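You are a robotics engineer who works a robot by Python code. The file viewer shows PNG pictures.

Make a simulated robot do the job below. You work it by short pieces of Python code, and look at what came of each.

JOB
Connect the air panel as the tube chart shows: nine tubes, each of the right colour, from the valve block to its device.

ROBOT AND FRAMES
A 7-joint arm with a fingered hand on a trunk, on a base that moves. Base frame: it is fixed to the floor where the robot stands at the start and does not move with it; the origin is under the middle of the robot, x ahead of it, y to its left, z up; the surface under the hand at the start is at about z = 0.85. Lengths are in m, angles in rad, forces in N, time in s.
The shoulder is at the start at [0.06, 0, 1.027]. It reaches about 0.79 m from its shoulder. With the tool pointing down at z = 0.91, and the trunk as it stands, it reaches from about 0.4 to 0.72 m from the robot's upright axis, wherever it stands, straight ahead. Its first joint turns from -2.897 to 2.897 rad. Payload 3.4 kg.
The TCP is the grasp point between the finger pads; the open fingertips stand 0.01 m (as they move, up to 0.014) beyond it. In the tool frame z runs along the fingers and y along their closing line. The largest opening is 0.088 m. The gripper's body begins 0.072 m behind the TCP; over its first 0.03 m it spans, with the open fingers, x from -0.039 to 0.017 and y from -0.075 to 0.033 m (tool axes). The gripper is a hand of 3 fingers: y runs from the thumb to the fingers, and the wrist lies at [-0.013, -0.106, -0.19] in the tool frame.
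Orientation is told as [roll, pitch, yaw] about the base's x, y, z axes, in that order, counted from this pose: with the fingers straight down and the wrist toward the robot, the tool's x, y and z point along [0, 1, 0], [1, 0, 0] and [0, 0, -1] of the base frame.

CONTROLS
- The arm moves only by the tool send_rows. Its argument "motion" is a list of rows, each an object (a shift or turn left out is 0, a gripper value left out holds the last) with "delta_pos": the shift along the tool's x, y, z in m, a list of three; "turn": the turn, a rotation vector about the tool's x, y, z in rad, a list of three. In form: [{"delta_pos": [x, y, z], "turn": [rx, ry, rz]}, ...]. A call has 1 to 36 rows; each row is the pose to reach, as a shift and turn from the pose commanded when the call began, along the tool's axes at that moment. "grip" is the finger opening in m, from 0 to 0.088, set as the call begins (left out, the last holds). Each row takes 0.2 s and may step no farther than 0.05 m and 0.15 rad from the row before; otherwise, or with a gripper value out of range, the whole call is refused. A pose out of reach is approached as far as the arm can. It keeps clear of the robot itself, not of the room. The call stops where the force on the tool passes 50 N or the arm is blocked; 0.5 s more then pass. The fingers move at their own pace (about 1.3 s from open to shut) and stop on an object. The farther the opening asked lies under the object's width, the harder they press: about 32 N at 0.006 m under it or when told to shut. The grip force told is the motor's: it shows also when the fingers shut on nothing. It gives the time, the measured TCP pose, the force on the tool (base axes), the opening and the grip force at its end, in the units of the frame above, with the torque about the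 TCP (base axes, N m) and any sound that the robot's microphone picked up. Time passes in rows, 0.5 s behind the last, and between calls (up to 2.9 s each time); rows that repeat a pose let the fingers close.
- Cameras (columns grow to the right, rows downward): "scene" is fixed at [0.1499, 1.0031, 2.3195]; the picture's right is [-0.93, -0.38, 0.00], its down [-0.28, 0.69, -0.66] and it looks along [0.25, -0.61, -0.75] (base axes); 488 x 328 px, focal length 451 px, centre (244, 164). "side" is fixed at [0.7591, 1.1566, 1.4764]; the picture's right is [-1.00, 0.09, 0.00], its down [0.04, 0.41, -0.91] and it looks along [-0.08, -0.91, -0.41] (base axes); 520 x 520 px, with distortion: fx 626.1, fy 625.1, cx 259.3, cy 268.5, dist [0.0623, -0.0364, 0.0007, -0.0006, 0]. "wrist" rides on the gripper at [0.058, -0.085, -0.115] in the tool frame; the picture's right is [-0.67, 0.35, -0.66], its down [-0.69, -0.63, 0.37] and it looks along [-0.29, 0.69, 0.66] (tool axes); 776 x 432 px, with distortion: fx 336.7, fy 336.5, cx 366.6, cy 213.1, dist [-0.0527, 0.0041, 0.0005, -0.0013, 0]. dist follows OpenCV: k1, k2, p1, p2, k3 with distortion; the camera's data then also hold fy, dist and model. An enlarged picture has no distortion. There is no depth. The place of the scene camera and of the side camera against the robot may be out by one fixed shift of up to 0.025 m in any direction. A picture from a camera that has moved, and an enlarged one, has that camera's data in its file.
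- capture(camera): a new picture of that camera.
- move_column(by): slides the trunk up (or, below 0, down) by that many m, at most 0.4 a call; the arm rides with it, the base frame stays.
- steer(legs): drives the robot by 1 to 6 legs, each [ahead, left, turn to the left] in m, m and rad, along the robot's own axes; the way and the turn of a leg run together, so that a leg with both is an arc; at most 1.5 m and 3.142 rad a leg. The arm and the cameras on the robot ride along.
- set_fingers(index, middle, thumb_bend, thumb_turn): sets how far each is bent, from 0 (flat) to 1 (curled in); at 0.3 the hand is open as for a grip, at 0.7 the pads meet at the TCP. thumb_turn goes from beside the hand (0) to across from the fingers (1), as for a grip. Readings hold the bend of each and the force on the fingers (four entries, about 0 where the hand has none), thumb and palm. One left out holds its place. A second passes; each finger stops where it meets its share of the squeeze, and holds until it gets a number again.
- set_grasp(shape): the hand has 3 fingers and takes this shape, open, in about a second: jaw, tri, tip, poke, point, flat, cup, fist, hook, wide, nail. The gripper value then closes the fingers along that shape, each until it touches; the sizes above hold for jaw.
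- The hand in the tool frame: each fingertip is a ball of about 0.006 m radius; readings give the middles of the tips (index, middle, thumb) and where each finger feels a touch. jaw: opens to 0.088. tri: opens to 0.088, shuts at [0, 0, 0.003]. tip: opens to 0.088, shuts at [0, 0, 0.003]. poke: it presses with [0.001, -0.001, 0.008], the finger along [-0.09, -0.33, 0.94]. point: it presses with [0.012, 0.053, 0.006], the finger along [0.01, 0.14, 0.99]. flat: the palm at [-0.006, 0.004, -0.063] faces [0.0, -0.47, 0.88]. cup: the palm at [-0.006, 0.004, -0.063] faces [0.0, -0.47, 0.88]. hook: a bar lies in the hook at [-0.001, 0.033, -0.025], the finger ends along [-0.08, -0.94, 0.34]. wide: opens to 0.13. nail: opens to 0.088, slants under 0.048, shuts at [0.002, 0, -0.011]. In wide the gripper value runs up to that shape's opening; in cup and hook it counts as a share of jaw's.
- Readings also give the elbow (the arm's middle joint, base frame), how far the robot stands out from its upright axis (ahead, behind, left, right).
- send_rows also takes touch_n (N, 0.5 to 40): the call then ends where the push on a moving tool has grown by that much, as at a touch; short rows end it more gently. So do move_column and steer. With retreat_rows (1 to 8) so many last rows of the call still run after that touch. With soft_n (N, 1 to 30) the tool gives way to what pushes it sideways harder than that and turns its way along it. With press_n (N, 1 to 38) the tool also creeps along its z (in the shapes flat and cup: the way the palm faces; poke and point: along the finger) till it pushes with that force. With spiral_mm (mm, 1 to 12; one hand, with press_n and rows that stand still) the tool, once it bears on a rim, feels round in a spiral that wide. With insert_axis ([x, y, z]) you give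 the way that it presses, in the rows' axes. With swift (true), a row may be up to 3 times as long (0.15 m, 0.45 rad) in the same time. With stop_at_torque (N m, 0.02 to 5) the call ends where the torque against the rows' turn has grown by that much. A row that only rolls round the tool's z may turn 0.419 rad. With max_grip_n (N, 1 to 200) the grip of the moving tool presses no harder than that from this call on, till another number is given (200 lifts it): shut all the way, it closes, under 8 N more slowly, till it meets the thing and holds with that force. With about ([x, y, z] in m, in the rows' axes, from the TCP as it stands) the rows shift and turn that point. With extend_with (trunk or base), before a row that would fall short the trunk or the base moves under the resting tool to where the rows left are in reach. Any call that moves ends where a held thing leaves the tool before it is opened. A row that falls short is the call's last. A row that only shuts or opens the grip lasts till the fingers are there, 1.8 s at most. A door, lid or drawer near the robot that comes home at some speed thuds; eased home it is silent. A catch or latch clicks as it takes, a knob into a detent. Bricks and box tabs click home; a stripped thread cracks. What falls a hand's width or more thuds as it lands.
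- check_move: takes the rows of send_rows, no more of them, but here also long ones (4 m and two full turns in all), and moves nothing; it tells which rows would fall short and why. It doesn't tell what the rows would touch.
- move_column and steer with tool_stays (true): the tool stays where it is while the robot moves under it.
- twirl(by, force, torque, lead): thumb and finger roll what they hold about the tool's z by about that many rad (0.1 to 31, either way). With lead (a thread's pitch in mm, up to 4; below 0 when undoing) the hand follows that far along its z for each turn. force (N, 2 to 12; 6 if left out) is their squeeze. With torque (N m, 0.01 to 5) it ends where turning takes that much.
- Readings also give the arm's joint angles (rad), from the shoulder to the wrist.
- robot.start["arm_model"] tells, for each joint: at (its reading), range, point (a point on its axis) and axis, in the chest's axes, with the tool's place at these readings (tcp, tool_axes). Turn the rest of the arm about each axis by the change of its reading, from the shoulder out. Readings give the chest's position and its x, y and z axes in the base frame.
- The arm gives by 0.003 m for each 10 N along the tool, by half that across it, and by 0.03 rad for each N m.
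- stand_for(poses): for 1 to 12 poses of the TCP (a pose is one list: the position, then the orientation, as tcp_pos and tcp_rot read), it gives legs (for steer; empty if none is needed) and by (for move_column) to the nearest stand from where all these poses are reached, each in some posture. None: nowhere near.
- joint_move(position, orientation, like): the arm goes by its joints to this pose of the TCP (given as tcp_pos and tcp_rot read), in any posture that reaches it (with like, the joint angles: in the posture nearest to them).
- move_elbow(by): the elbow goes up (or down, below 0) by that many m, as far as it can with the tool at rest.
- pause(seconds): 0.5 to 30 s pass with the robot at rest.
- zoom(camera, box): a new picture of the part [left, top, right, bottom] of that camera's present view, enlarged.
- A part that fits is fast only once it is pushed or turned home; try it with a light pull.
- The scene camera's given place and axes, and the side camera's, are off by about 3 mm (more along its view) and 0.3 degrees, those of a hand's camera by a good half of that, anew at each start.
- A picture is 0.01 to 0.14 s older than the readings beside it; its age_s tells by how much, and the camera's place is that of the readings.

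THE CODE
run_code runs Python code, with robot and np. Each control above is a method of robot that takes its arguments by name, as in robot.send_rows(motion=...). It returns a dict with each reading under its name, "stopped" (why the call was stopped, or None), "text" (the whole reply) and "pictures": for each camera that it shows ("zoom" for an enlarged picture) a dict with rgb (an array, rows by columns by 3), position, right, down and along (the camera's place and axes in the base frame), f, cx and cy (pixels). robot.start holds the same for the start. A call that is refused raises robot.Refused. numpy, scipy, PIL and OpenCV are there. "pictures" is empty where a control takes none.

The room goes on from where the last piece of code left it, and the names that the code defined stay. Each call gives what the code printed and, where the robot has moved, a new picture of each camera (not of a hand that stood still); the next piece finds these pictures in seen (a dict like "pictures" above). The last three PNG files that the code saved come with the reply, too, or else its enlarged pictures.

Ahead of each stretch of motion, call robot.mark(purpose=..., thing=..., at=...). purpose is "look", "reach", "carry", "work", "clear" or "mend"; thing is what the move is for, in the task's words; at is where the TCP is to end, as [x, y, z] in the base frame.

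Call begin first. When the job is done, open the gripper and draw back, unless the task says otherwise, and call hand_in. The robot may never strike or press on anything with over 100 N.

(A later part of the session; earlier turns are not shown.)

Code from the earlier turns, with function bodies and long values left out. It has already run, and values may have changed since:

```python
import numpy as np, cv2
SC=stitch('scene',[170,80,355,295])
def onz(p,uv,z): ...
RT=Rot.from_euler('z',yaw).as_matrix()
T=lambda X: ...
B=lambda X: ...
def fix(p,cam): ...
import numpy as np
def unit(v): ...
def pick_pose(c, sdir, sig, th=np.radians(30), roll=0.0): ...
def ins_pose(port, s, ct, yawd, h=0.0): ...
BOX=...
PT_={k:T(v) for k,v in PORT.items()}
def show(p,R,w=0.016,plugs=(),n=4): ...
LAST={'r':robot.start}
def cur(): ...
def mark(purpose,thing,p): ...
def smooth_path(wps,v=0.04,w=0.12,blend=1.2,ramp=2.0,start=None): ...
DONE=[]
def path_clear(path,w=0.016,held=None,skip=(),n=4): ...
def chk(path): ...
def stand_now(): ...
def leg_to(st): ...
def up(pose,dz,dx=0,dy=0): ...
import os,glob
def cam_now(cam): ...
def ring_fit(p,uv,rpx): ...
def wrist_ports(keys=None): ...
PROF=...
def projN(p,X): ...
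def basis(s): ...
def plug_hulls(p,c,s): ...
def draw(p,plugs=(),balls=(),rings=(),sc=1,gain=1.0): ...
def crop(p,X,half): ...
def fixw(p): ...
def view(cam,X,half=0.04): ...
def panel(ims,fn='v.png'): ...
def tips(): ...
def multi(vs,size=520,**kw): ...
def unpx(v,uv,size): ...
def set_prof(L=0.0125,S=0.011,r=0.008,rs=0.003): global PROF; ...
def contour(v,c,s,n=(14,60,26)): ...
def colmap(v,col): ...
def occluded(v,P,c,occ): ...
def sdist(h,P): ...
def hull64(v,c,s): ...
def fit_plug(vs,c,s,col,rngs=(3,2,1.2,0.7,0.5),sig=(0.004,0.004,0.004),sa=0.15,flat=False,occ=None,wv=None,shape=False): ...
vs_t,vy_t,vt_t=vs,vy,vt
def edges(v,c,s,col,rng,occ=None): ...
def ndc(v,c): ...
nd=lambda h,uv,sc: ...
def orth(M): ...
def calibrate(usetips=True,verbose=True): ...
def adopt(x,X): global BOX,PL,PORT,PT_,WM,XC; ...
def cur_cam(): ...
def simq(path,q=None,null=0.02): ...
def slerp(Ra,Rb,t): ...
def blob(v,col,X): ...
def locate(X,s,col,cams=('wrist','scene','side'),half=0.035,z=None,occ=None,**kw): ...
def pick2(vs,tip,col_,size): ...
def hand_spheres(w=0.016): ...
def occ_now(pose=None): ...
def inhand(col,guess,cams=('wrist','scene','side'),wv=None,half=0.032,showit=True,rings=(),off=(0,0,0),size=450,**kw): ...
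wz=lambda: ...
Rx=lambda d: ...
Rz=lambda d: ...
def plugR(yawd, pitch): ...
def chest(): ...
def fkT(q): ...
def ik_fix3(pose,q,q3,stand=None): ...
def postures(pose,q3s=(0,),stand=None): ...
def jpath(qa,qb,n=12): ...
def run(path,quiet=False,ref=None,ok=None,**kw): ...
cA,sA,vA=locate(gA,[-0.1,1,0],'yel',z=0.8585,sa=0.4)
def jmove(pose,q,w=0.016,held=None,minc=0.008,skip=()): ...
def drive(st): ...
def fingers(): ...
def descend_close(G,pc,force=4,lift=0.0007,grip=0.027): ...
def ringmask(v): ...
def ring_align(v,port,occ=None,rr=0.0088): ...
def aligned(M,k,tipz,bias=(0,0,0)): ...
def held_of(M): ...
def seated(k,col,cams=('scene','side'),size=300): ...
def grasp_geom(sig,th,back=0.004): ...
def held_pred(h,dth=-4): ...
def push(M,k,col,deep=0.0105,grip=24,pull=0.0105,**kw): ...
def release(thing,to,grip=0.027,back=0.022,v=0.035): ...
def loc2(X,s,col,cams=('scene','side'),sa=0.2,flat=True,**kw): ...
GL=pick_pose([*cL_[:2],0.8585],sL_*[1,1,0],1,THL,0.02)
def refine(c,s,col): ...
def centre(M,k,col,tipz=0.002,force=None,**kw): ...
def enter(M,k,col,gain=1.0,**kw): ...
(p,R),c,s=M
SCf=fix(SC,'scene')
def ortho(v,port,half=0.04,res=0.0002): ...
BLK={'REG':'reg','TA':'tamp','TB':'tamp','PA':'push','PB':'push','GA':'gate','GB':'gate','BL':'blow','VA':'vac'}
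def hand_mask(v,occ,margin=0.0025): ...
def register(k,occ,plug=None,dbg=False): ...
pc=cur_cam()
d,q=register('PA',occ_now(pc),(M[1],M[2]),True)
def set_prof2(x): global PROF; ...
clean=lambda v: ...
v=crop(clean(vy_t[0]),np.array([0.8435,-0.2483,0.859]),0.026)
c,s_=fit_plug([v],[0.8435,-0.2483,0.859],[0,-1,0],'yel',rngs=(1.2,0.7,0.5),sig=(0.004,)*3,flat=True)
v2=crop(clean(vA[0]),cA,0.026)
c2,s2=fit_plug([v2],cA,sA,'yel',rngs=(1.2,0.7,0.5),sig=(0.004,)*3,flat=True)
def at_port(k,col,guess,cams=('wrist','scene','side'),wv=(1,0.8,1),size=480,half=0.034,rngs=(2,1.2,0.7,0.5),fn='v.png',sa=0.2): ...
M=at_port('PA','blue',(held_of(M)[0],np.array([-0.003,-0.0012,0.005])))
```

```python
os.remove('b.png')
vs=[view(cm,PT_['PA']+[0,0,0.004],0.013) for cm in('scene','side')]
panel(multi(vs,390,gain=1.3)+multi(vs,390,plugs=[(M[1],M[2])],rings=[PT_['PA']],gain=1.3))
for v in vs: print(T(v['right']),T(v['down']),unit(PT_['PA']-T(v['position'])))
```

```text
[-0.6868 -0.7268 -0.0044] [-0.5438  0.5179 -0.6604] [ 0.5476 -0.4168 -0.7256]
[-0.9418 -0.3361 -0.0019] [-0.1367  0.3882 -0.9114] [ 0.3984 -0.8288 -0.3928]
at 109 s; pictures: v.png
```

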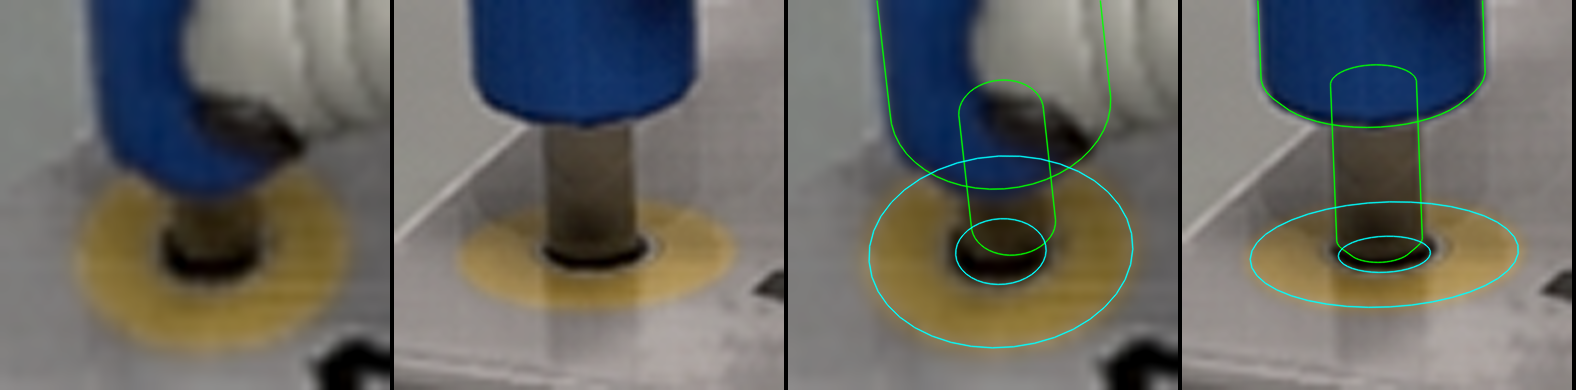

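```python
def with_tip(M,k,tip):
    (p,R),c,s=M; return (p,R),PT_[k]+np.array(tip)*1e-3-s*0.025,s
def close_look(M,k,fn='w.png',half=0.013,size=390):
    vs=[view(cm,PT_[k]+[0,0,0.004],half) for cm in('scene','side')]
    panel(multi(vs,size,gain=1.3)+multi(vs,size,plugs=[(M[1],M[2])],rings=[PT_[k]],gain=1.3),fn)
M=enter(with_tip(M,'PA',(0.5,-0.75,-0.2)),'PA','blue',gain=0.9); close_look(M,'PA')
```

```text
t 110.6 stop stopped in row 5: the force on the tool changed by as much as was asked; the commanded pose now lies on the row's line, as far along as the tool got | tcp [0.7779 0.1688 0.9399] F [-0.6  0.1  0.9] w 0.0098 gf 5.3 | chest z 1.1157 q [-0.16  0.84  0.37  1.98  0.05 -0.93  1.02]
   err mm [ 0.7 -0.7  1.8] mrad [-0.3 -1.7  1.2]
   tips [[-0.0006, 0.0095, 0.0029], [0.0002, -0.0115, 0.0019]] touch [[0.0008, 0.006, 0.0036], None, [-0.0003, -0.0074, 0.0039]] [5.4, 0.0, 0.0, 0.0, 5.7, 0.1]
   wrist reg 0.61 [-0.6  1.9  0.2]; tip-port mm [ 0.5 -1.2 -3.5] axis [ 0.013 -0.068 -0.998] theta 18.4 yaw 1.4 c in tool [-3.1 -0.6  5.8]
at 111 s; pictures: scene, wrist, side, v.png, w.png
```

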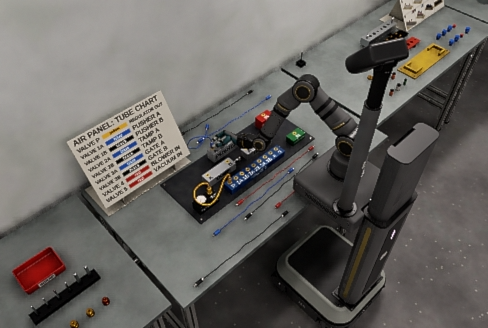

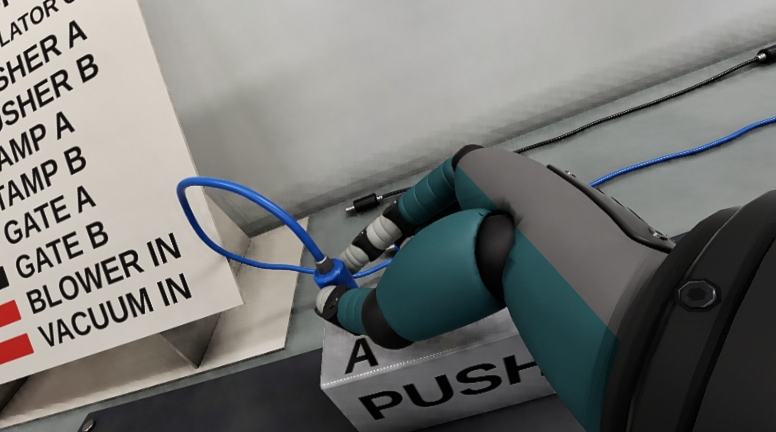

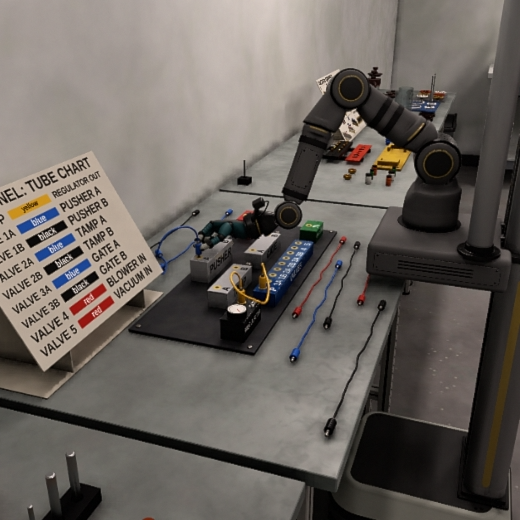

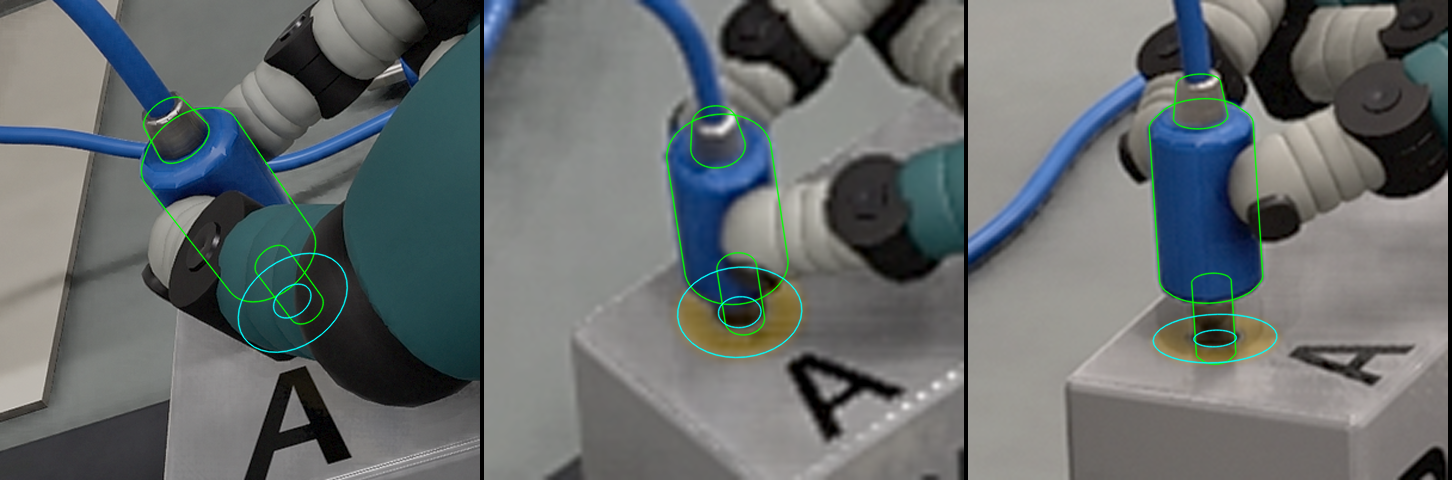

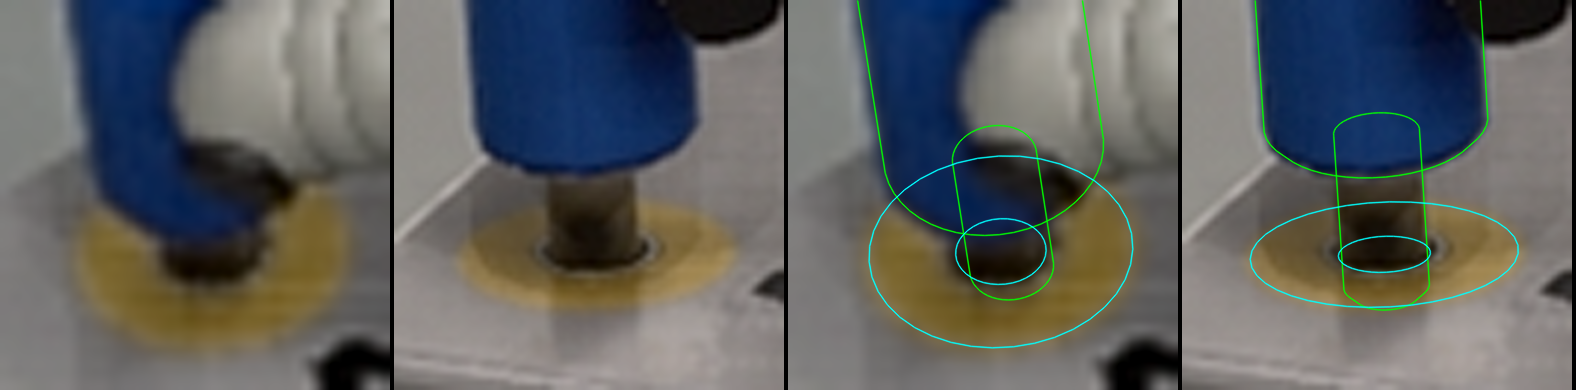

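```python
r,M2=push(M,'PA','blue',pull=0.0125)
os.remove('w.png')
```

```text
t 112.8 stop None | tcp [0.7752 0.1645 0.9346] F [-3.  -3.3  0. ] w 0.0027 gf 4.6 | chest z 1.1166 q [-0.15  0.86  0.36  1.99  0.03 -0.95  1.03]
   err mm [-2.  -5.   0.7] mrad [-3.5 -1.9  1.9]
   tips [[0.0011, 0.0054, 0.0032], [-0.0004, -0.006, 0.0005]] touch [[0.0018, 0.0034, 0.0051], None, [-0.0004, -0.0037, 0.0056]] [2.8, 0.0, 0.1, 0.0, 3.6, 0.0]
   heard: snap
   wrist reg 0.66 [-0.6  0.6 -0.3]; tip-port mm [  0.5  -1.7 -11.3] axis [-0.021 -0.126 -0.992] theta 14.5 yaw 1.1 c in tool [-2.7 -0.7 14.1]
at 113 s; pictures: scene, wrist, side, v.png
```

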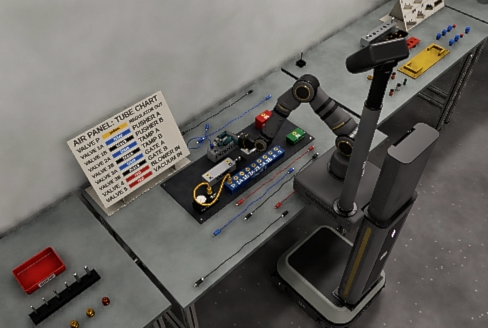

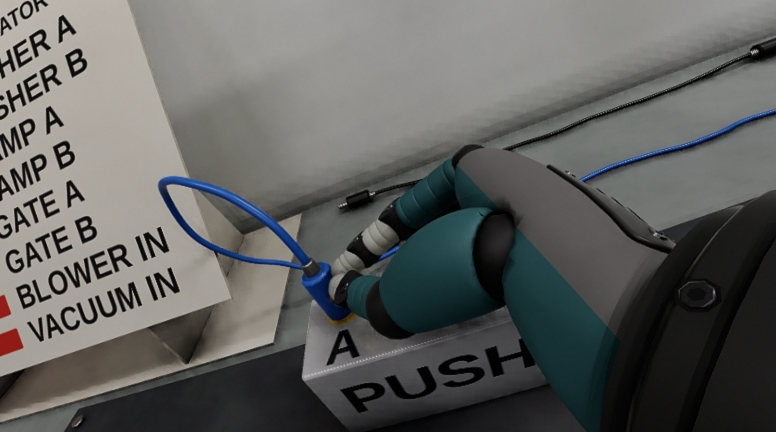

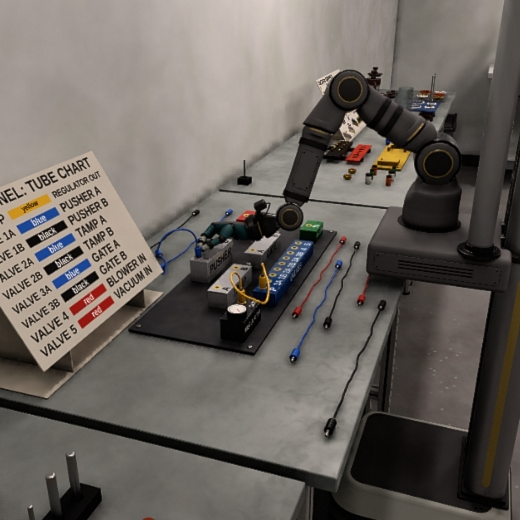

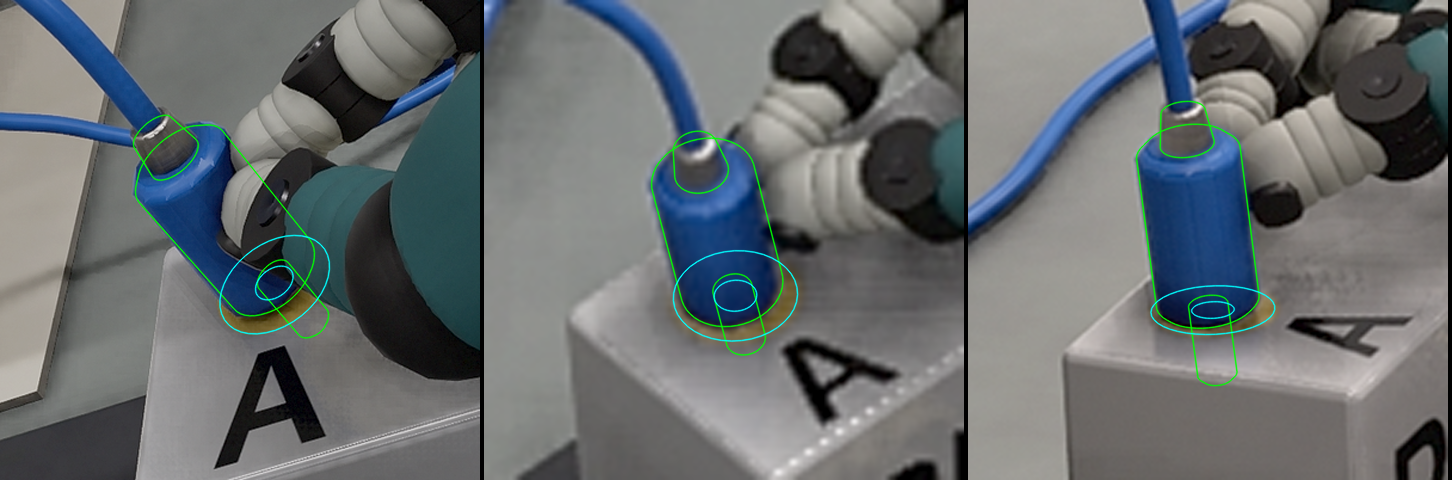

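```python
p,R=cur()
r=release('blue tube',[(np.array([0.79,0.08,1.02]),slerp(R,GL[1],0.35))]); DONE.append('PA')
ims=seated('PA','blue')
panel(ims+multi([view('scene',[0.87,0.14,0.9],0.16),view('side',[0.87,0.14,0.9],0.16)],480))
```

```text
7 [('push', (0.0469, 'tip', 0)), ('gate', (0.0733, 'flange', 0)), ('tamp', (0.08, 'tip', 0)), ('rodP', (0.0803, 'palm', 0))]
t 114.8 stop None | tcp [0.7914 0.0837 1.018 ] F [0.8 0.6 0.5] w 0.0288 gf 0.1 | chest z 1.1166 q [ 0.15  0.48  0.4   2.08 -0.44 -0.53  1.27]
   err mm [ 1.4  3.7 -2. ] mrad [ 5.9  0.1 -0. ]
PA centre-seat mm [0.5 0.6 0.6] [ 0.01 -0.09 -1.  ]
at 115 s; pictures: scene, wrist, side, v.png
```

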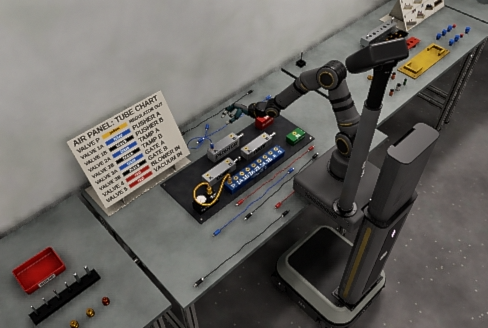

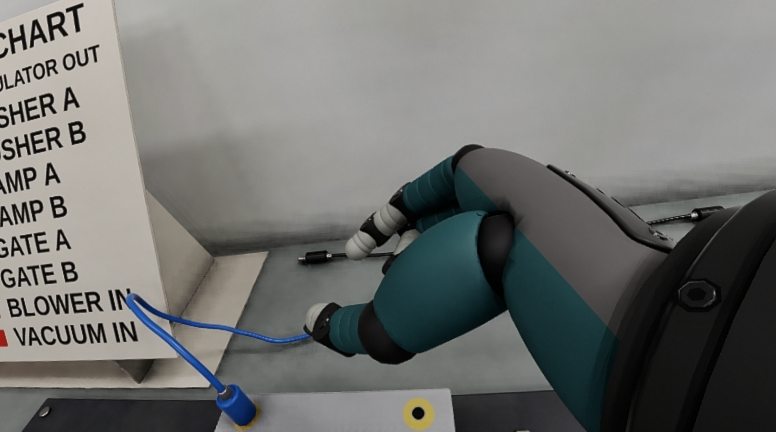

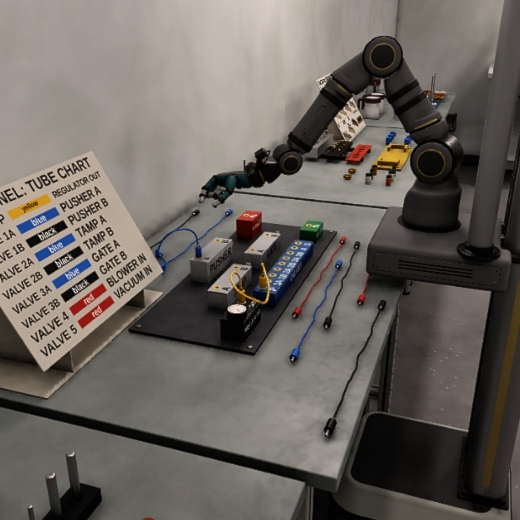

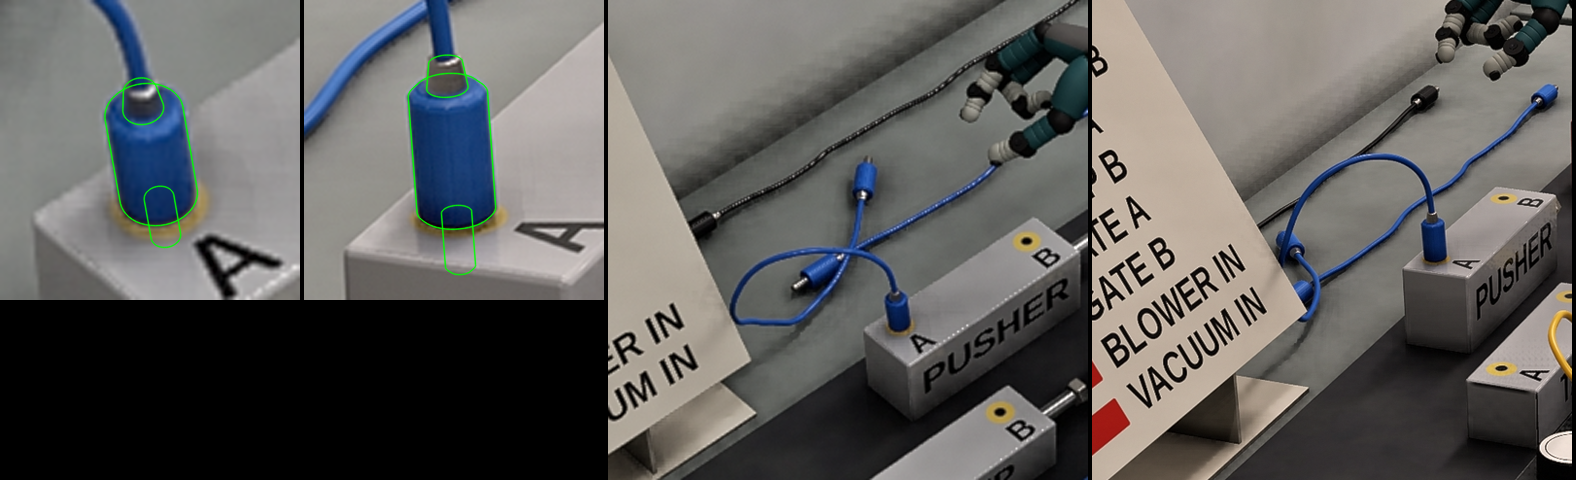

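```python
sc_=fix(cam_now('scene'),'scene'); v=view('scene',[0.87,0.14,0.9],0.16); k_=max(v['rgb'].shape[:2])/480
a=T(onz(v,np.array([868-608,157])*k_,0.8585)); b=T(onz(v,np.array([863-608,200])*k_,0.8585)); s0=unit(a-b); c0=(a+b)/2-s0*0.003; print(c0,s0)
cL_,sL_,v2=loc2(c0,s0,'blue',cams=('scene',)); panel(multi(v2+[view('side',cL_,0.032)],400,plugs=[(cL_,sL_)]))
pl_=[(j,PT_[j]) for j in DONE]
for th in(26,30,34):
  for roll in(0,-0.1):
    for dy in(0,-12):
        G=pick_pose([*cL_[:2],0.8585],Rz(dy)@(sL_*[1,1,0]),-1,np.radians(th),roll); print(th,roll,dy,show(*G,0.027,pl_,4)[1:],[q.round(2).tolist() for q in postures(G,(0,))])
```

```text
[0.9413 0.0692 0.8585] [ 0.7079 -0.7063  0.    ]
plug [0.9416 0.0699 0.8585] [ 0.6895 -0.7243 -0.0008]
26 0 0 [('push', np.float64(0.0095), 'camera'), ('rodP', np.float64(0.0428), 'camera'), ('plugPA', np.float64(0.0585), 'camera')] [[-0.32, 1.26, 0.0, 0.84, -0.21, 0.28, -0.41]]
26 0 -12 [('push', np.float64(0.0098), 'camera'), ('plugPA', np.float64(0.0296), 'camera'), ('wall', np.float64(0.0593), 'middle')] [[-0.36, 1.32, 0.0, 0.73, -0.6, 0.42, 0.13]]
26 -0.1 0 [('push', np.float64(0.0192), 'camera'), ('plugPA', np.float64(0.0542), 'camera'), ('rodP', np.float64(0.0553), 'camera')] [[-0.33, 1.36, 0.0, 0.62, -0.21, 0.5, -0.45]]
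26 -0.1 -12 [('push', np.float64(0.0207), 'camera'), ('plugPA', np.float64(0.0292), 'camera'), ('wall', np.float64(0.0567), 'middle')] [[-0.37, 1.53, 0.0, 0.3, -0.4, 0.71, -0.13]]
30 0 0 [('table', np.float64(0.0018), 'tip'), ('rodP', np.float64(0.0393), 'camera'), ('plugPA', np.float64(0.0539), 'camera')] [[-0.34, 1.24, 0.0, 0.89, -0.52, 0.24, -0.15]]
30 0 -12 [('table', np.float64(0.0018), 'tip'), ('plugPA', np.float64(0.0239), 'camera'), ('plate', np.float64(0.059), 'camera')] [[-0.39, 1.32, 0.0, 0.75, -0.78, 0.43, 0.27], [-0.39, 1.32, 0.0, 0.75, 2.36, -0.43, -2.87]]
30 -0.1 0 [('push', np.float64(0.011), 'camera'), ('plugPA', np.float64(0.049), 'camera'), ('rodP', np.float64(0.0508), 'camera')] [[-0.35, 1.33, 0.0, 0.7, -0.38, 0.44, -0.32]]
30 -0.1 -12 [('push', np.float64(0.012), 'camera'), ('plugPA', np.float64(0.0225), 'camera'), ('wall', np.float64(0.0579), 'middle')] [[-0.39, 1.48, 0.0, 0.41, -0.53, 0.66, -0.03]]
34 0 0 [('table', np.float64(0.0018), 'tip'), ('rodP', np.float64(0.0366), 'camera'), ('plugPA', np.float64(0.0498), 'camera')] [[-0.36, 1.23, 0.0, 0.93, -0.88, 0.23, 0.19], [-0.36, 1.23, 0.0, 0.93, 2.25, -0.23, -2.95]]
34 0 -12 [('table', np.float64(0.0018), 'tip'), ('plugPA', np.float64(0.0189), 'camera'), ('plate', np.float64(0.0506), 'camera')] [[-0.41, 1.32, 0.0, 0.76, -0.95, 0.46, 0.4], [-0.41, 1.32, 0.0, 0.76, 2.19, -0.45, -2.74]]
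34 -0.1 0 [('push', np.float64(0.0026), 'camera'), ('plugPA', np.float64(0.0452), 'camera'), ('rodP', np.float64(0.047), 'camera')] [[-0.37, 1.3, 0.0, 0.76, -0.58, 0.39, -0.15]]
34 -0.1 -12 [('push', np.float64(0.0031), 'camera'), ('plugPA', np.float64(0.0174), 'camera'), ('wall', np.float64(0.0591), 'middle')] [[-0.41, 1.46, 0.0, 0.47, -0.67, 0.64, 0.06]]
at 115 s; pictures: v.png
```

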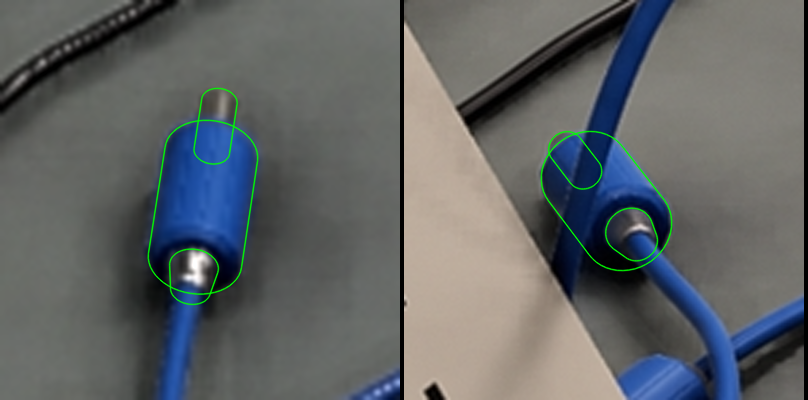

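```python
THR=np.radians(29); G=pick_pose([*cL_[:2],0.8585],sL_*[1,1,0],-1,THR,-0.06); print(show(*G,0.027,pl_,3))
hov=up(G,0.022); qs=postures(hov,(-0.3,0,0.3)); print([q.round(2).tolist() for q in qs])
q=[q for q in qs if q[5]>0 and abs(q[2])<0.01][0]
for p_,R_ in jpath(np.array(LAST['r']['joint angles']),q,6): print(p_,p_+R_@[0.063,-0.099,-0.124])
mark('reach','blue tube, second plug',G[0])
jmove(hov,q,w=0.027)
pc,c2,ims=refine(cL_,sL_,'blue'); panel(ims)
```

```text
[('table', np.float64(0.0005), 'tip'), ('push', np.float64(0.0093), 'camera'), ('rodP', np.float64(0.0471), 'camera')]
[[-0.47, 1.25, -0.3, 0.8, 0.18, 0.38, -0.61], [-0.34, 1.23, 0.0, 0.8, -0.34, 0.39, -0.33], [-0.21, 1.25, 0.3, 0.8, -0.81, 0.44, -0.12]]
[0.8328 0.083  0.9923] [0.7077 0.0652 1.1071]
[0.8679 0.0775 0.9645] [0.7384 0.0776 1.0758]
[0.8959 0.0714 0.9374] [0.7622 0.085  1.0425]
[0.917  0.067  0.9137] [0.7785 0.0886 1.0111]
[0.9313 0.067  0.8954] [0.7879 0.0903 0.9851]
[0.9386 0.074  0.8833] [0.791  0.0925 0.967 ]
jmove [-0.34  1.23  0.    0.8  -0.34  0.39 -0.33] [('table', (0.0225, 'tip', 14)), ('push', (0.0313, 'camera', 14)), ('plugPA', (0.0555, 'camera', 14))]
t 117.3 stop None | tcp [0.9384 0.0747 0.8841] F [-0.2  0.6  0.2] w 0.0288 gf 0.0 | chest z 1.1165 q [-0.35  1.25 -0.01  0.78 -0.32  0.4  -0.34]
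   err mm [-0.3  0.7  0.8]
wrist shift mm [-0.6  1.  -0.1]
at 117 s; pictures: scene, wrist, side, v.png
```

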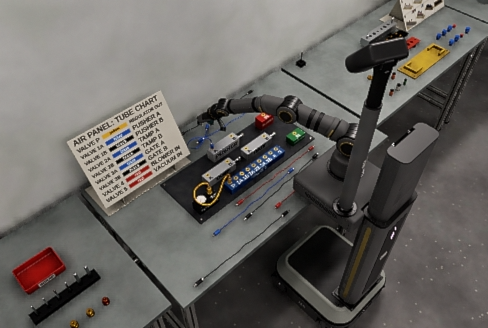

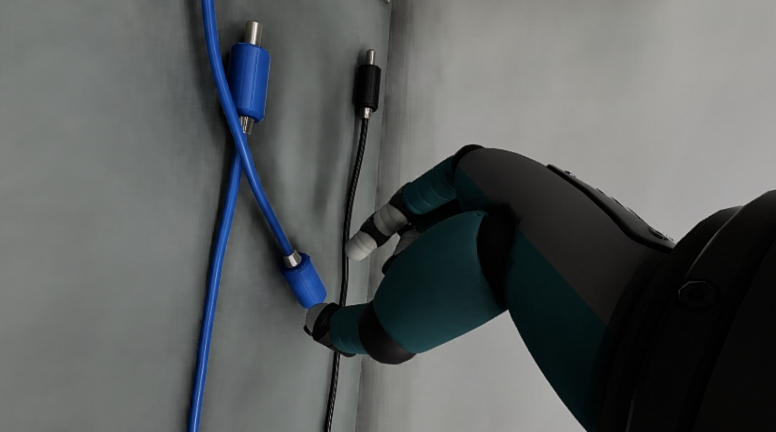

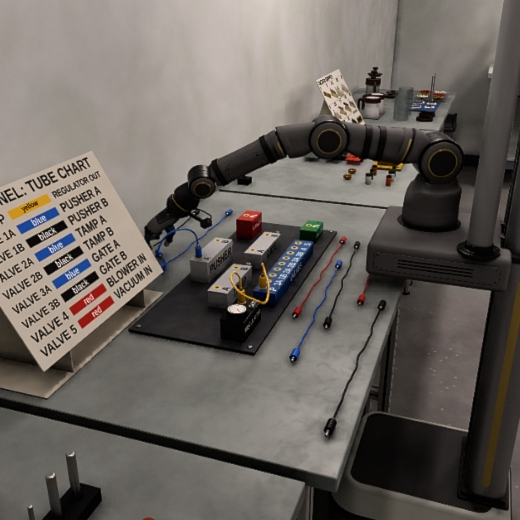

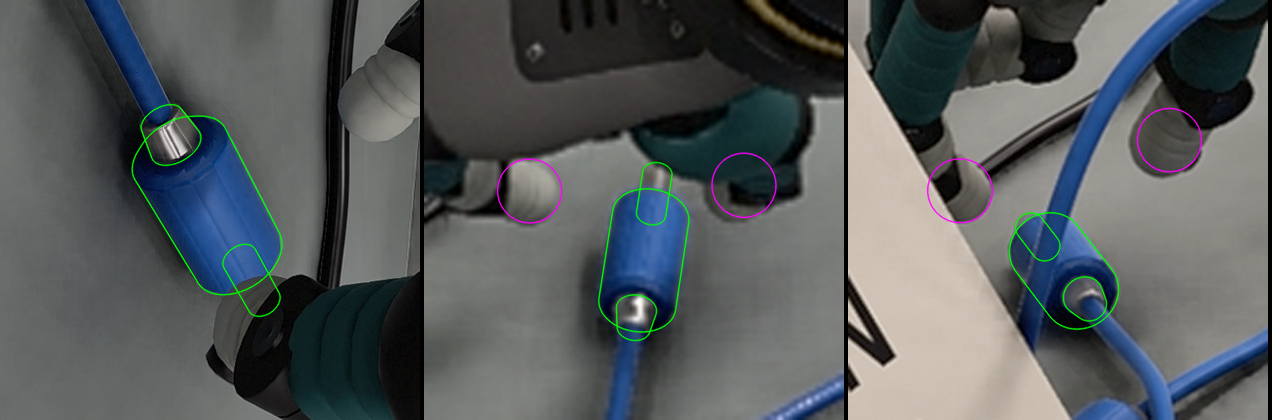

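```python
c=(cL_+c2)/2; c[2]=0.8585; G=pick_pose(c,sL_*[1,1,0],-1,THR,-0.06)
r=descend_close(G,pc,force=6,lift=0.0)
h0,w0,im0=inhand('blue',grasp_geom(-1,THR)[::2],cams=('wrist','scene','side'),wv=[1,0.7,0.5],rngs=(2,1.2,0.7,0.5)); panel(im0)
HELD=held_pred(h0,-5); p,R=cur(); st2=(0.15,-0.05,0)
H=ins_pose(PT_['1A'],*HELD,-15,h=0.026)
lift=(np.array([0.885,0.13,1.09]),slerp(R,H[1],0.15)); pl=smooth_path([(p+[0,0.0,0.05],R),lift],v=0.045,blend=0.6,ramp=1.5); ql=simq(pl)[-1,:7]; print(len(pl),ql.round(2),path_clear(pl[1:],0.01,HELD,n=2))
ds=np.r_[np.array(st2[:2])-stand_now()[:2],0]
for q in postures(H,(-0.3,0,0.3),st2):
    jp=[(p_+ds,R_) for p_,R_ in jpath(ql,q,8)]; print(q.round(2),path_clear(jp,0.01,HELD,n=3))
q=[q for q in postures(H,(0,),st2) if q[5]<0][0]
for p_,R_ in jpath(ql,q,8): print(p_+ds,R_@HELD[0])
```

```text
t 119.9 stop stopped in row 11: the force on the tool changed by as much as was asked; the commanded pose now lies on the row's line, as far along as the tool got | tcp [0.9394 0.0748 0.8606] F [-0.3  0.1  0.1] w 0.0255 gf 0.0 | chest z 1.1165 q [-0.35  1.31 -0.01  0.74 -0.33  0.37 -0.35]
   err mm [1.1 0.2 4.8] mrad [-4.8  0.9  5.1]
   tips [[-0.0002, 0.0204, 0.0031], [-0.0003, -0.0219, 0.0025]] touch [[0.0022, 0.0219, 0.0115], None, None] [0.4, 0.0, 0.0, 0.1, 0.1, 0.1]
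   at [-0.0006 -0.0002 -0.0002]
t 121.8 stop None | tcp [0.94   0.0748 0.8611] F [-1.1  2.2  0.5] w 0.0091 gf 6.3 | chest z 1.1165 q [-0.35  1.31 -0.01  0.74 -0.33  0.38 -0.35]
   err mm [0.5 0.  0.5] mrad [0. 0. 0.]
   tips [[0.0012, 0.0095, 0.003], [0.0004, -0.0138, 0.0035]] touch [[0.0017, 0.0044, 0.0037], None, [0.0008, -0.0094, 0.0038]] [5.4, 0.1, 0.1, 0.1, 5.1, 0.0]
in hand: s [-0.8712 -0.0192  0.4906] c [-0.0017 -0.0035  0.0045] theta 29.4 yaw -1.1 along 2.3 depth 0.5
7 [-0.38  0.76  0.07  0.95 -0.19  0.68 -0.21] [('table', (0.0539, 'tip', 0)), ('push', (0.0651, 'camera', 0))]
[-0.71  0.68 -0.3   2.34 -0.21 -1.13  1.53] [('tamp', (0.0022, 'tip', 5)), ('valve', (0.0145, 'tip', 7)), ('plugP', (0.017, 'tip', 7))]
[-0.4   0.65  0.    2.34 -0.24 -1.09  1.34] [('tamp', (0.0055, 'tip', 5)), ('valve', (0.0145, 'tip', 7)), ('plugP', (0.017, 'tip', 7))]
[-0.08  0.68  0.3   2.34 -0.25 -1.05  1.15] [('tamp', (0.0018, 'tip', 5)), ('valve', (0.0145, 'tip', 7)), ('plugP', (0.017, 'tip', 7))]
[0.7989 0.2099 1.0516] [ 0.5189 -0.8144 -0.2598]
[0.7898 0.2189 1.0163] [ 0.4426 -0.8063 -0.3925]
[0.7731 0.2248 0.9854] [ 0.3691 -0.7604 -0.5344]
[0.7493 0.2272 0.9602] [ 0.2968 -0.6755 -0.675 ]
[0.7192 0.226  0.9419] [ 0.224  -0.5522 -0.803 ]
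[0.6839 0.2207 0.9313] [ 0.1496 -0.3939 -0.9069]
[0.6446 0.2114 0.9288] [ 0.0742 -0.2068 -0.9756]
[0.6026 0.1979 0.9347] [ 0.  0. -1.]
at 122 s; pictures: scene, wrist, side, v.png
```

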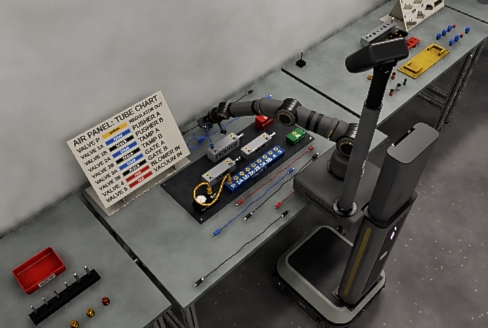

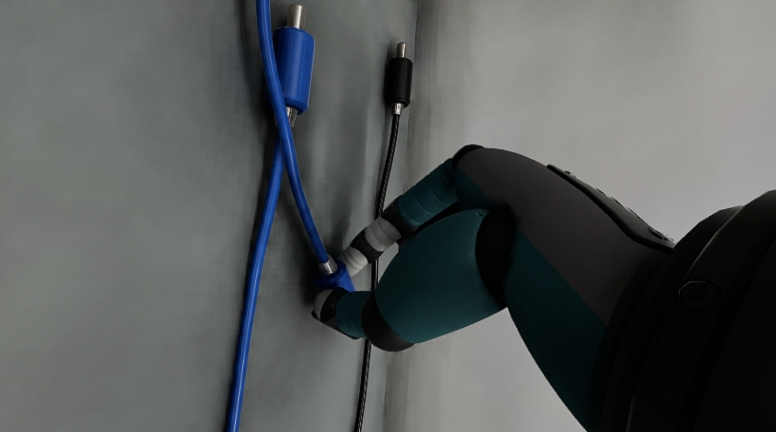

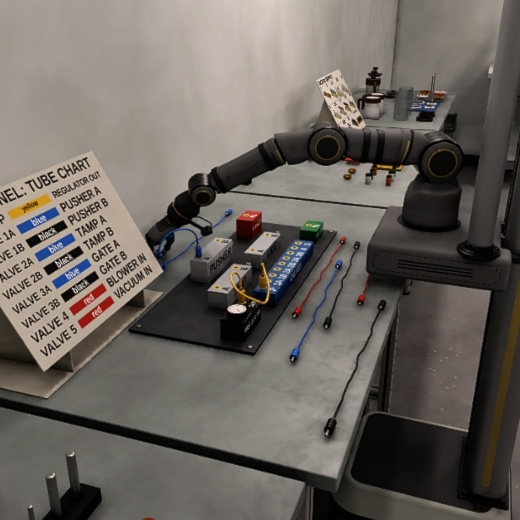

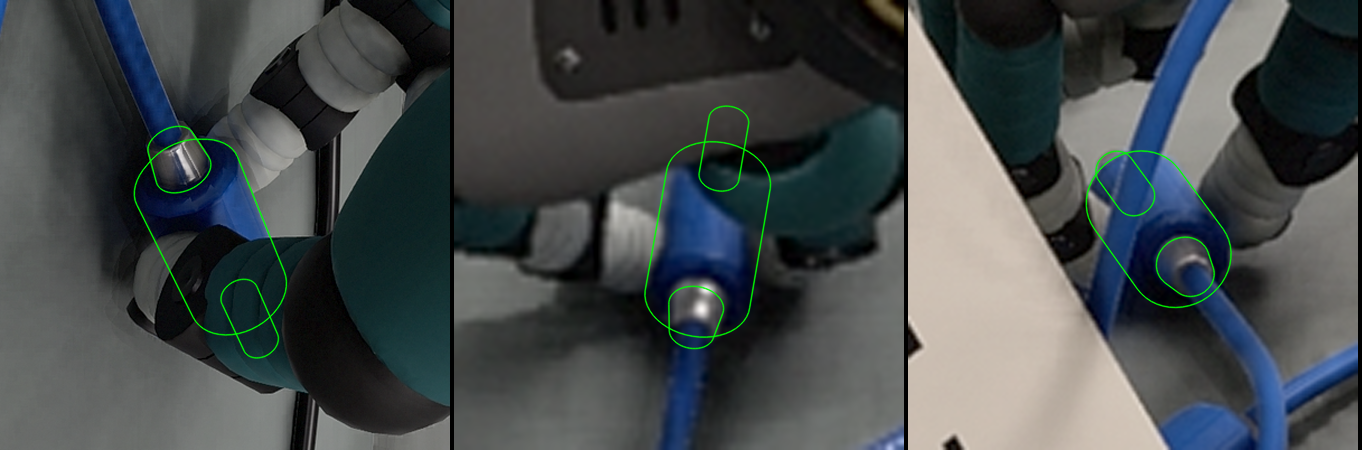

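```python
H=ins_pose(PT_['1A'],*HELD,-15,h=0.028)
lift=(np.array([0.745,0.15,1.09]),slerp(R,H[1],0.3)); pl=smooth_path([(p+[0,0.0,0.06],R),(np.array([0.86,0.14,1.08]),slerp(R,H[1],0.12)),lift],v=0.048,blend=0.7,ramp=1.5); ql=simq(pl)[-1,:7]; print(len(pl),ql.round(2),path_clear(pl[1:],0.01,HELD,n=2)); chk(pl)
q=[q for q in postures(H,(0,),st2) if q[5]<0][0]
jp=[(p_+ds,R_) for p_,R_ in jpath(ql,q,8)]; print(path_clear(jp,0.01,HELD,n=3))
for p_,R_ in jp: print(p_,R_@HELD[0])
```

```text
10 [-0.55  0.24 -0.02  1.76 -0.16  0.36  0.17] [('table', (0.053, 'tip', 0)), ('push', (0.0638, 'camera', 0))]
every row is in reach
fingertips at the last pose, as now bent (base frame): [[0.746, -0.178, 1.089], [0.727, -0.185, 1.137], [0.723, -0.18, 1.086]]
[('plugP', (0.0163, 'tip', 6)), ('valve', (0.0165, 'tip', 7)), ('tamp', (0.0308, 'tip', 5))]
[0.6674 0.2227 1.0582] [ 0.4161 -0.7735 -0.478 ]
[0.6699 0.2253 1.029 ] [ 0.3495 -0.7324 -0.5843]
[0.6679 0.2259 1.0031] [ 0.2857 -0.6657 -0.6893]
[0.6616 0.2244 0.981 ] [ 0.2241 -0.5739 -0.7876]
[0.6515 0.2209 0.963 ] [ 0.1645 -0.4584 -0.8734]
[0.6379 0.2154 0.9495] [ 0.1068 -0.3216 -0.9408]
[0.6214 0.2077 0.9407] [ 0.0516 -0.1672 -0.9846]
[0.6026 0.1979 0.9367] [ 0.  0. -1.]
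at 122 s; pictures: scene, wrist, side
```

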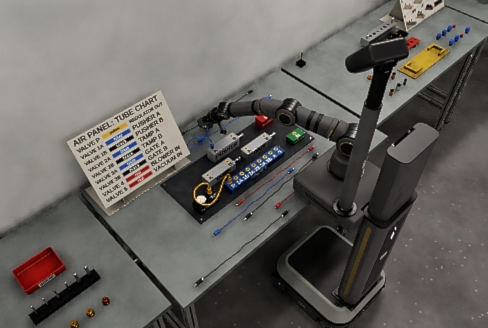

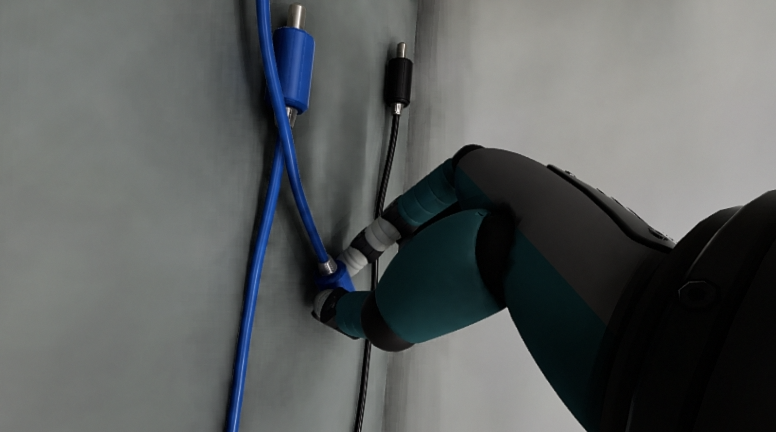

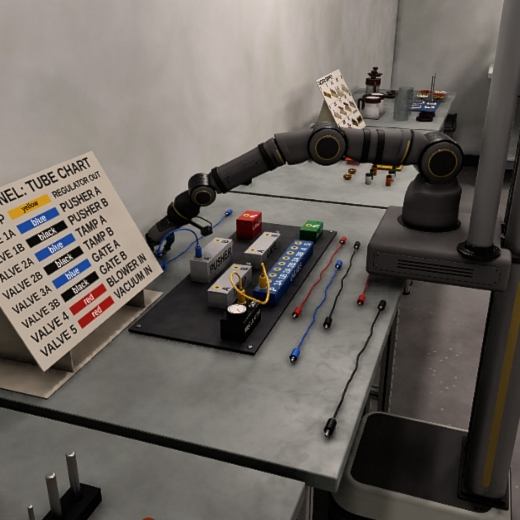

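```python
st2=(0.15,-0.095,0)
lift=(np.array([0.745,0.19,1.09]),slerp(R,H[1],0.3)); pl=smooth_path([(p+[0,0.0,0.06],R),(np.array([0.86,0.165,1.08]),slerp(R,H[1],0.12)),lift],v=0.048,blend=0.7,ramp=1.5); print(path_clear(pl[1:],0.01,HELD,n=3))
mark('carry','blue tube to VALVE 1A',ins_pose(PT_['1A'],*HELD,-15)[0])
r=run(pl); drive(st2); fingers()
q=[q for q in postures(H,(0,)) if q[5]<0][0]
jmove(H,q,0.01,HELD); fingers()
M=at_port('1A','blue',HELD,rngs=(4,3,2,1.2,0.7,0.5))
```

```text
[('table', (0.0542, 'tip', 0)), ('push', (0.065, 'camera', 0)), ('plugPA', (0.0666, 'camera', 0))]
t 124.3 stop None | tcp [0.7439 0.1862 1.0901] F [ 0.2  0.2 -0.7] w 0.009 gf 5.6 | chest z 1.1165 q [-0.68  0.31 -0.08  1.67 -0.23  0.38  0.29]
   err mm [-1.1 -3.8  0.1] mrad [ 8.4 -0.3 -1.2]
t 125.7 stop None | tcp [0.6598 0.2078 1.0909] F [ 0.2 -0.1  0.2] w 0.009 gf 6.6 | chest z 1.1179 q [-0.68  0.31 -0.08  1.67 -0.23  0.38  0.28]
stand [ 0.1484 -0.0971 -0.0112]
   tips [[0.0012, 0.0095, 0.003], [0.0004, -0.0138, 0.0035]] touch [[0.0008, 0.0052, 0.004], None, [0.0009, -0.0088, 0.0044]] [5.0, 0.0, 0.0, 0.1, 4.8, 0.0]
jmove [-0.56  0.67  0.    2.26 -0.08 -1.02  1.32] [('plugP', (0.0135, 'tip', 12)), ('valve', (0.017, 'tip', 14)), ('tamp', (0.0383, 'tip', 10))]
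t 128.7 stop None | tcp [0.6041 0.1965 0.9396] F [ 1.4 -0.2 -0.3] w 0.0089 gf 5.9 | chest z 1.1181 q [-0.54  0.66  0.    2.26 -0.08 -1.02  1.32]
   err mm [ 0.8 -0.2  2.4]
   tips [[0.0011, 0.0078, 0.0022], [0.0004, -0.013, 0.0023]] touch [[0.0009, 0.0048, 0.0054], None, [0.001, -0.0087, 0.0039]] [4.2, 0.1, 0.0, 0.0, 4.4, 0.0]
   wrist reg 0.81 [-0.2  0.4  0. ]; tip-port mm [ 1.7  0.8 16.8] axis [ 0.    -0.074 -0.997] theta 20.2 yaw 1.4 c in tool [-2.3 -2.3  6.6]
at 129 s; pictures: scene, wrist, side, v.png
```

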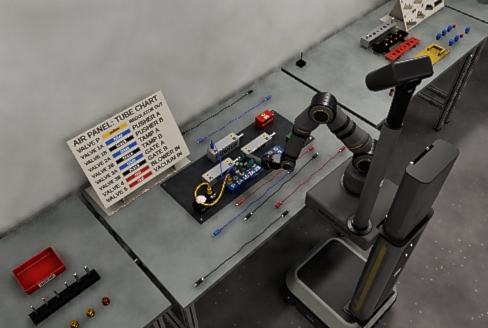

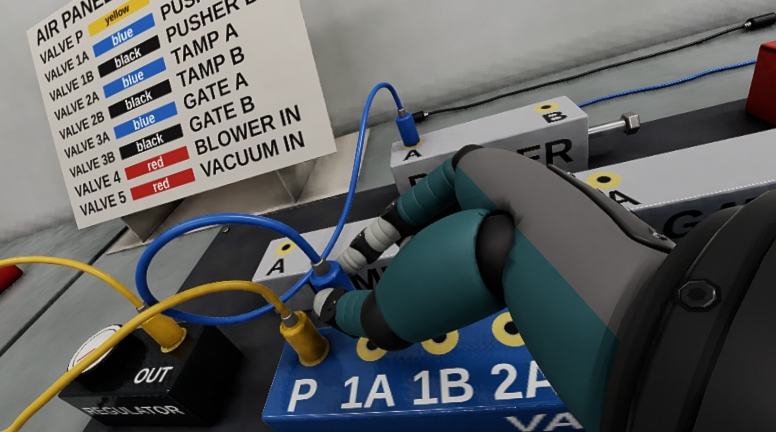

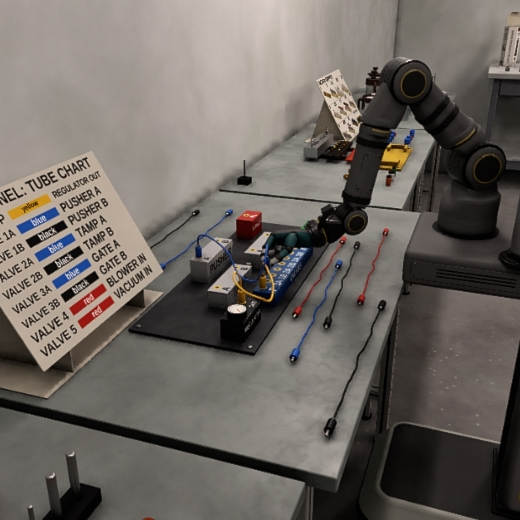

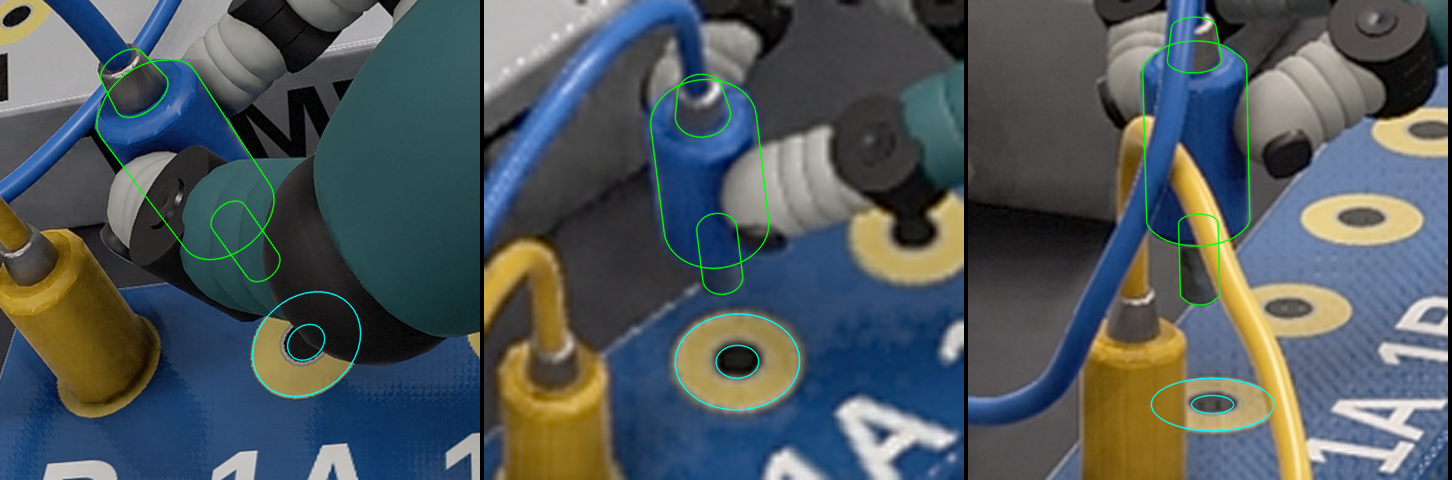

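```python
M=centre(M,'1A','blue',tipz=0.0015); close_look(M,'1A')
```

```text
[('valve', (0.0055, 'middle', 0)), ('plugP', (0.0214, 'tip', 0)), ('tamp', (0.0315, 'middle', 0))]
t 130.4 stop None | tcp [0.6018 0.193  0.9251] F [-0.3  0.7 -0.3] w 0.0089 gf 5.8 | chest z 1.1181 q [-0.5   0.76  0.01  2.24 -0.13 -1.14  1.38]
   err mm [ 0.2 -1.9  1.5] mrad [-2.8 -2.5  6.6]
   tips [[0.0011, 0.0078, 0.0022], [0.0004, -0.013, 0.0023]] touch [[0.0014, 0.0052, 0.0048], None, [0.0005, -0.0091, 0.0039]] [4.2, 0.1, 0.1, 0.1, 4.2, 0.0]
   wrist reg 0.78 [-0.5  1.3  0.4]; tip-port mm [-0.2 -0.8  2. ] axis [-0.005  0.003 -1.   ] theta 20.4 yaw 1.0 c in tool [-2.4 -2.1  7.2]
at 130 s; pictures: scene, wrist, side, v.png, w.png
```

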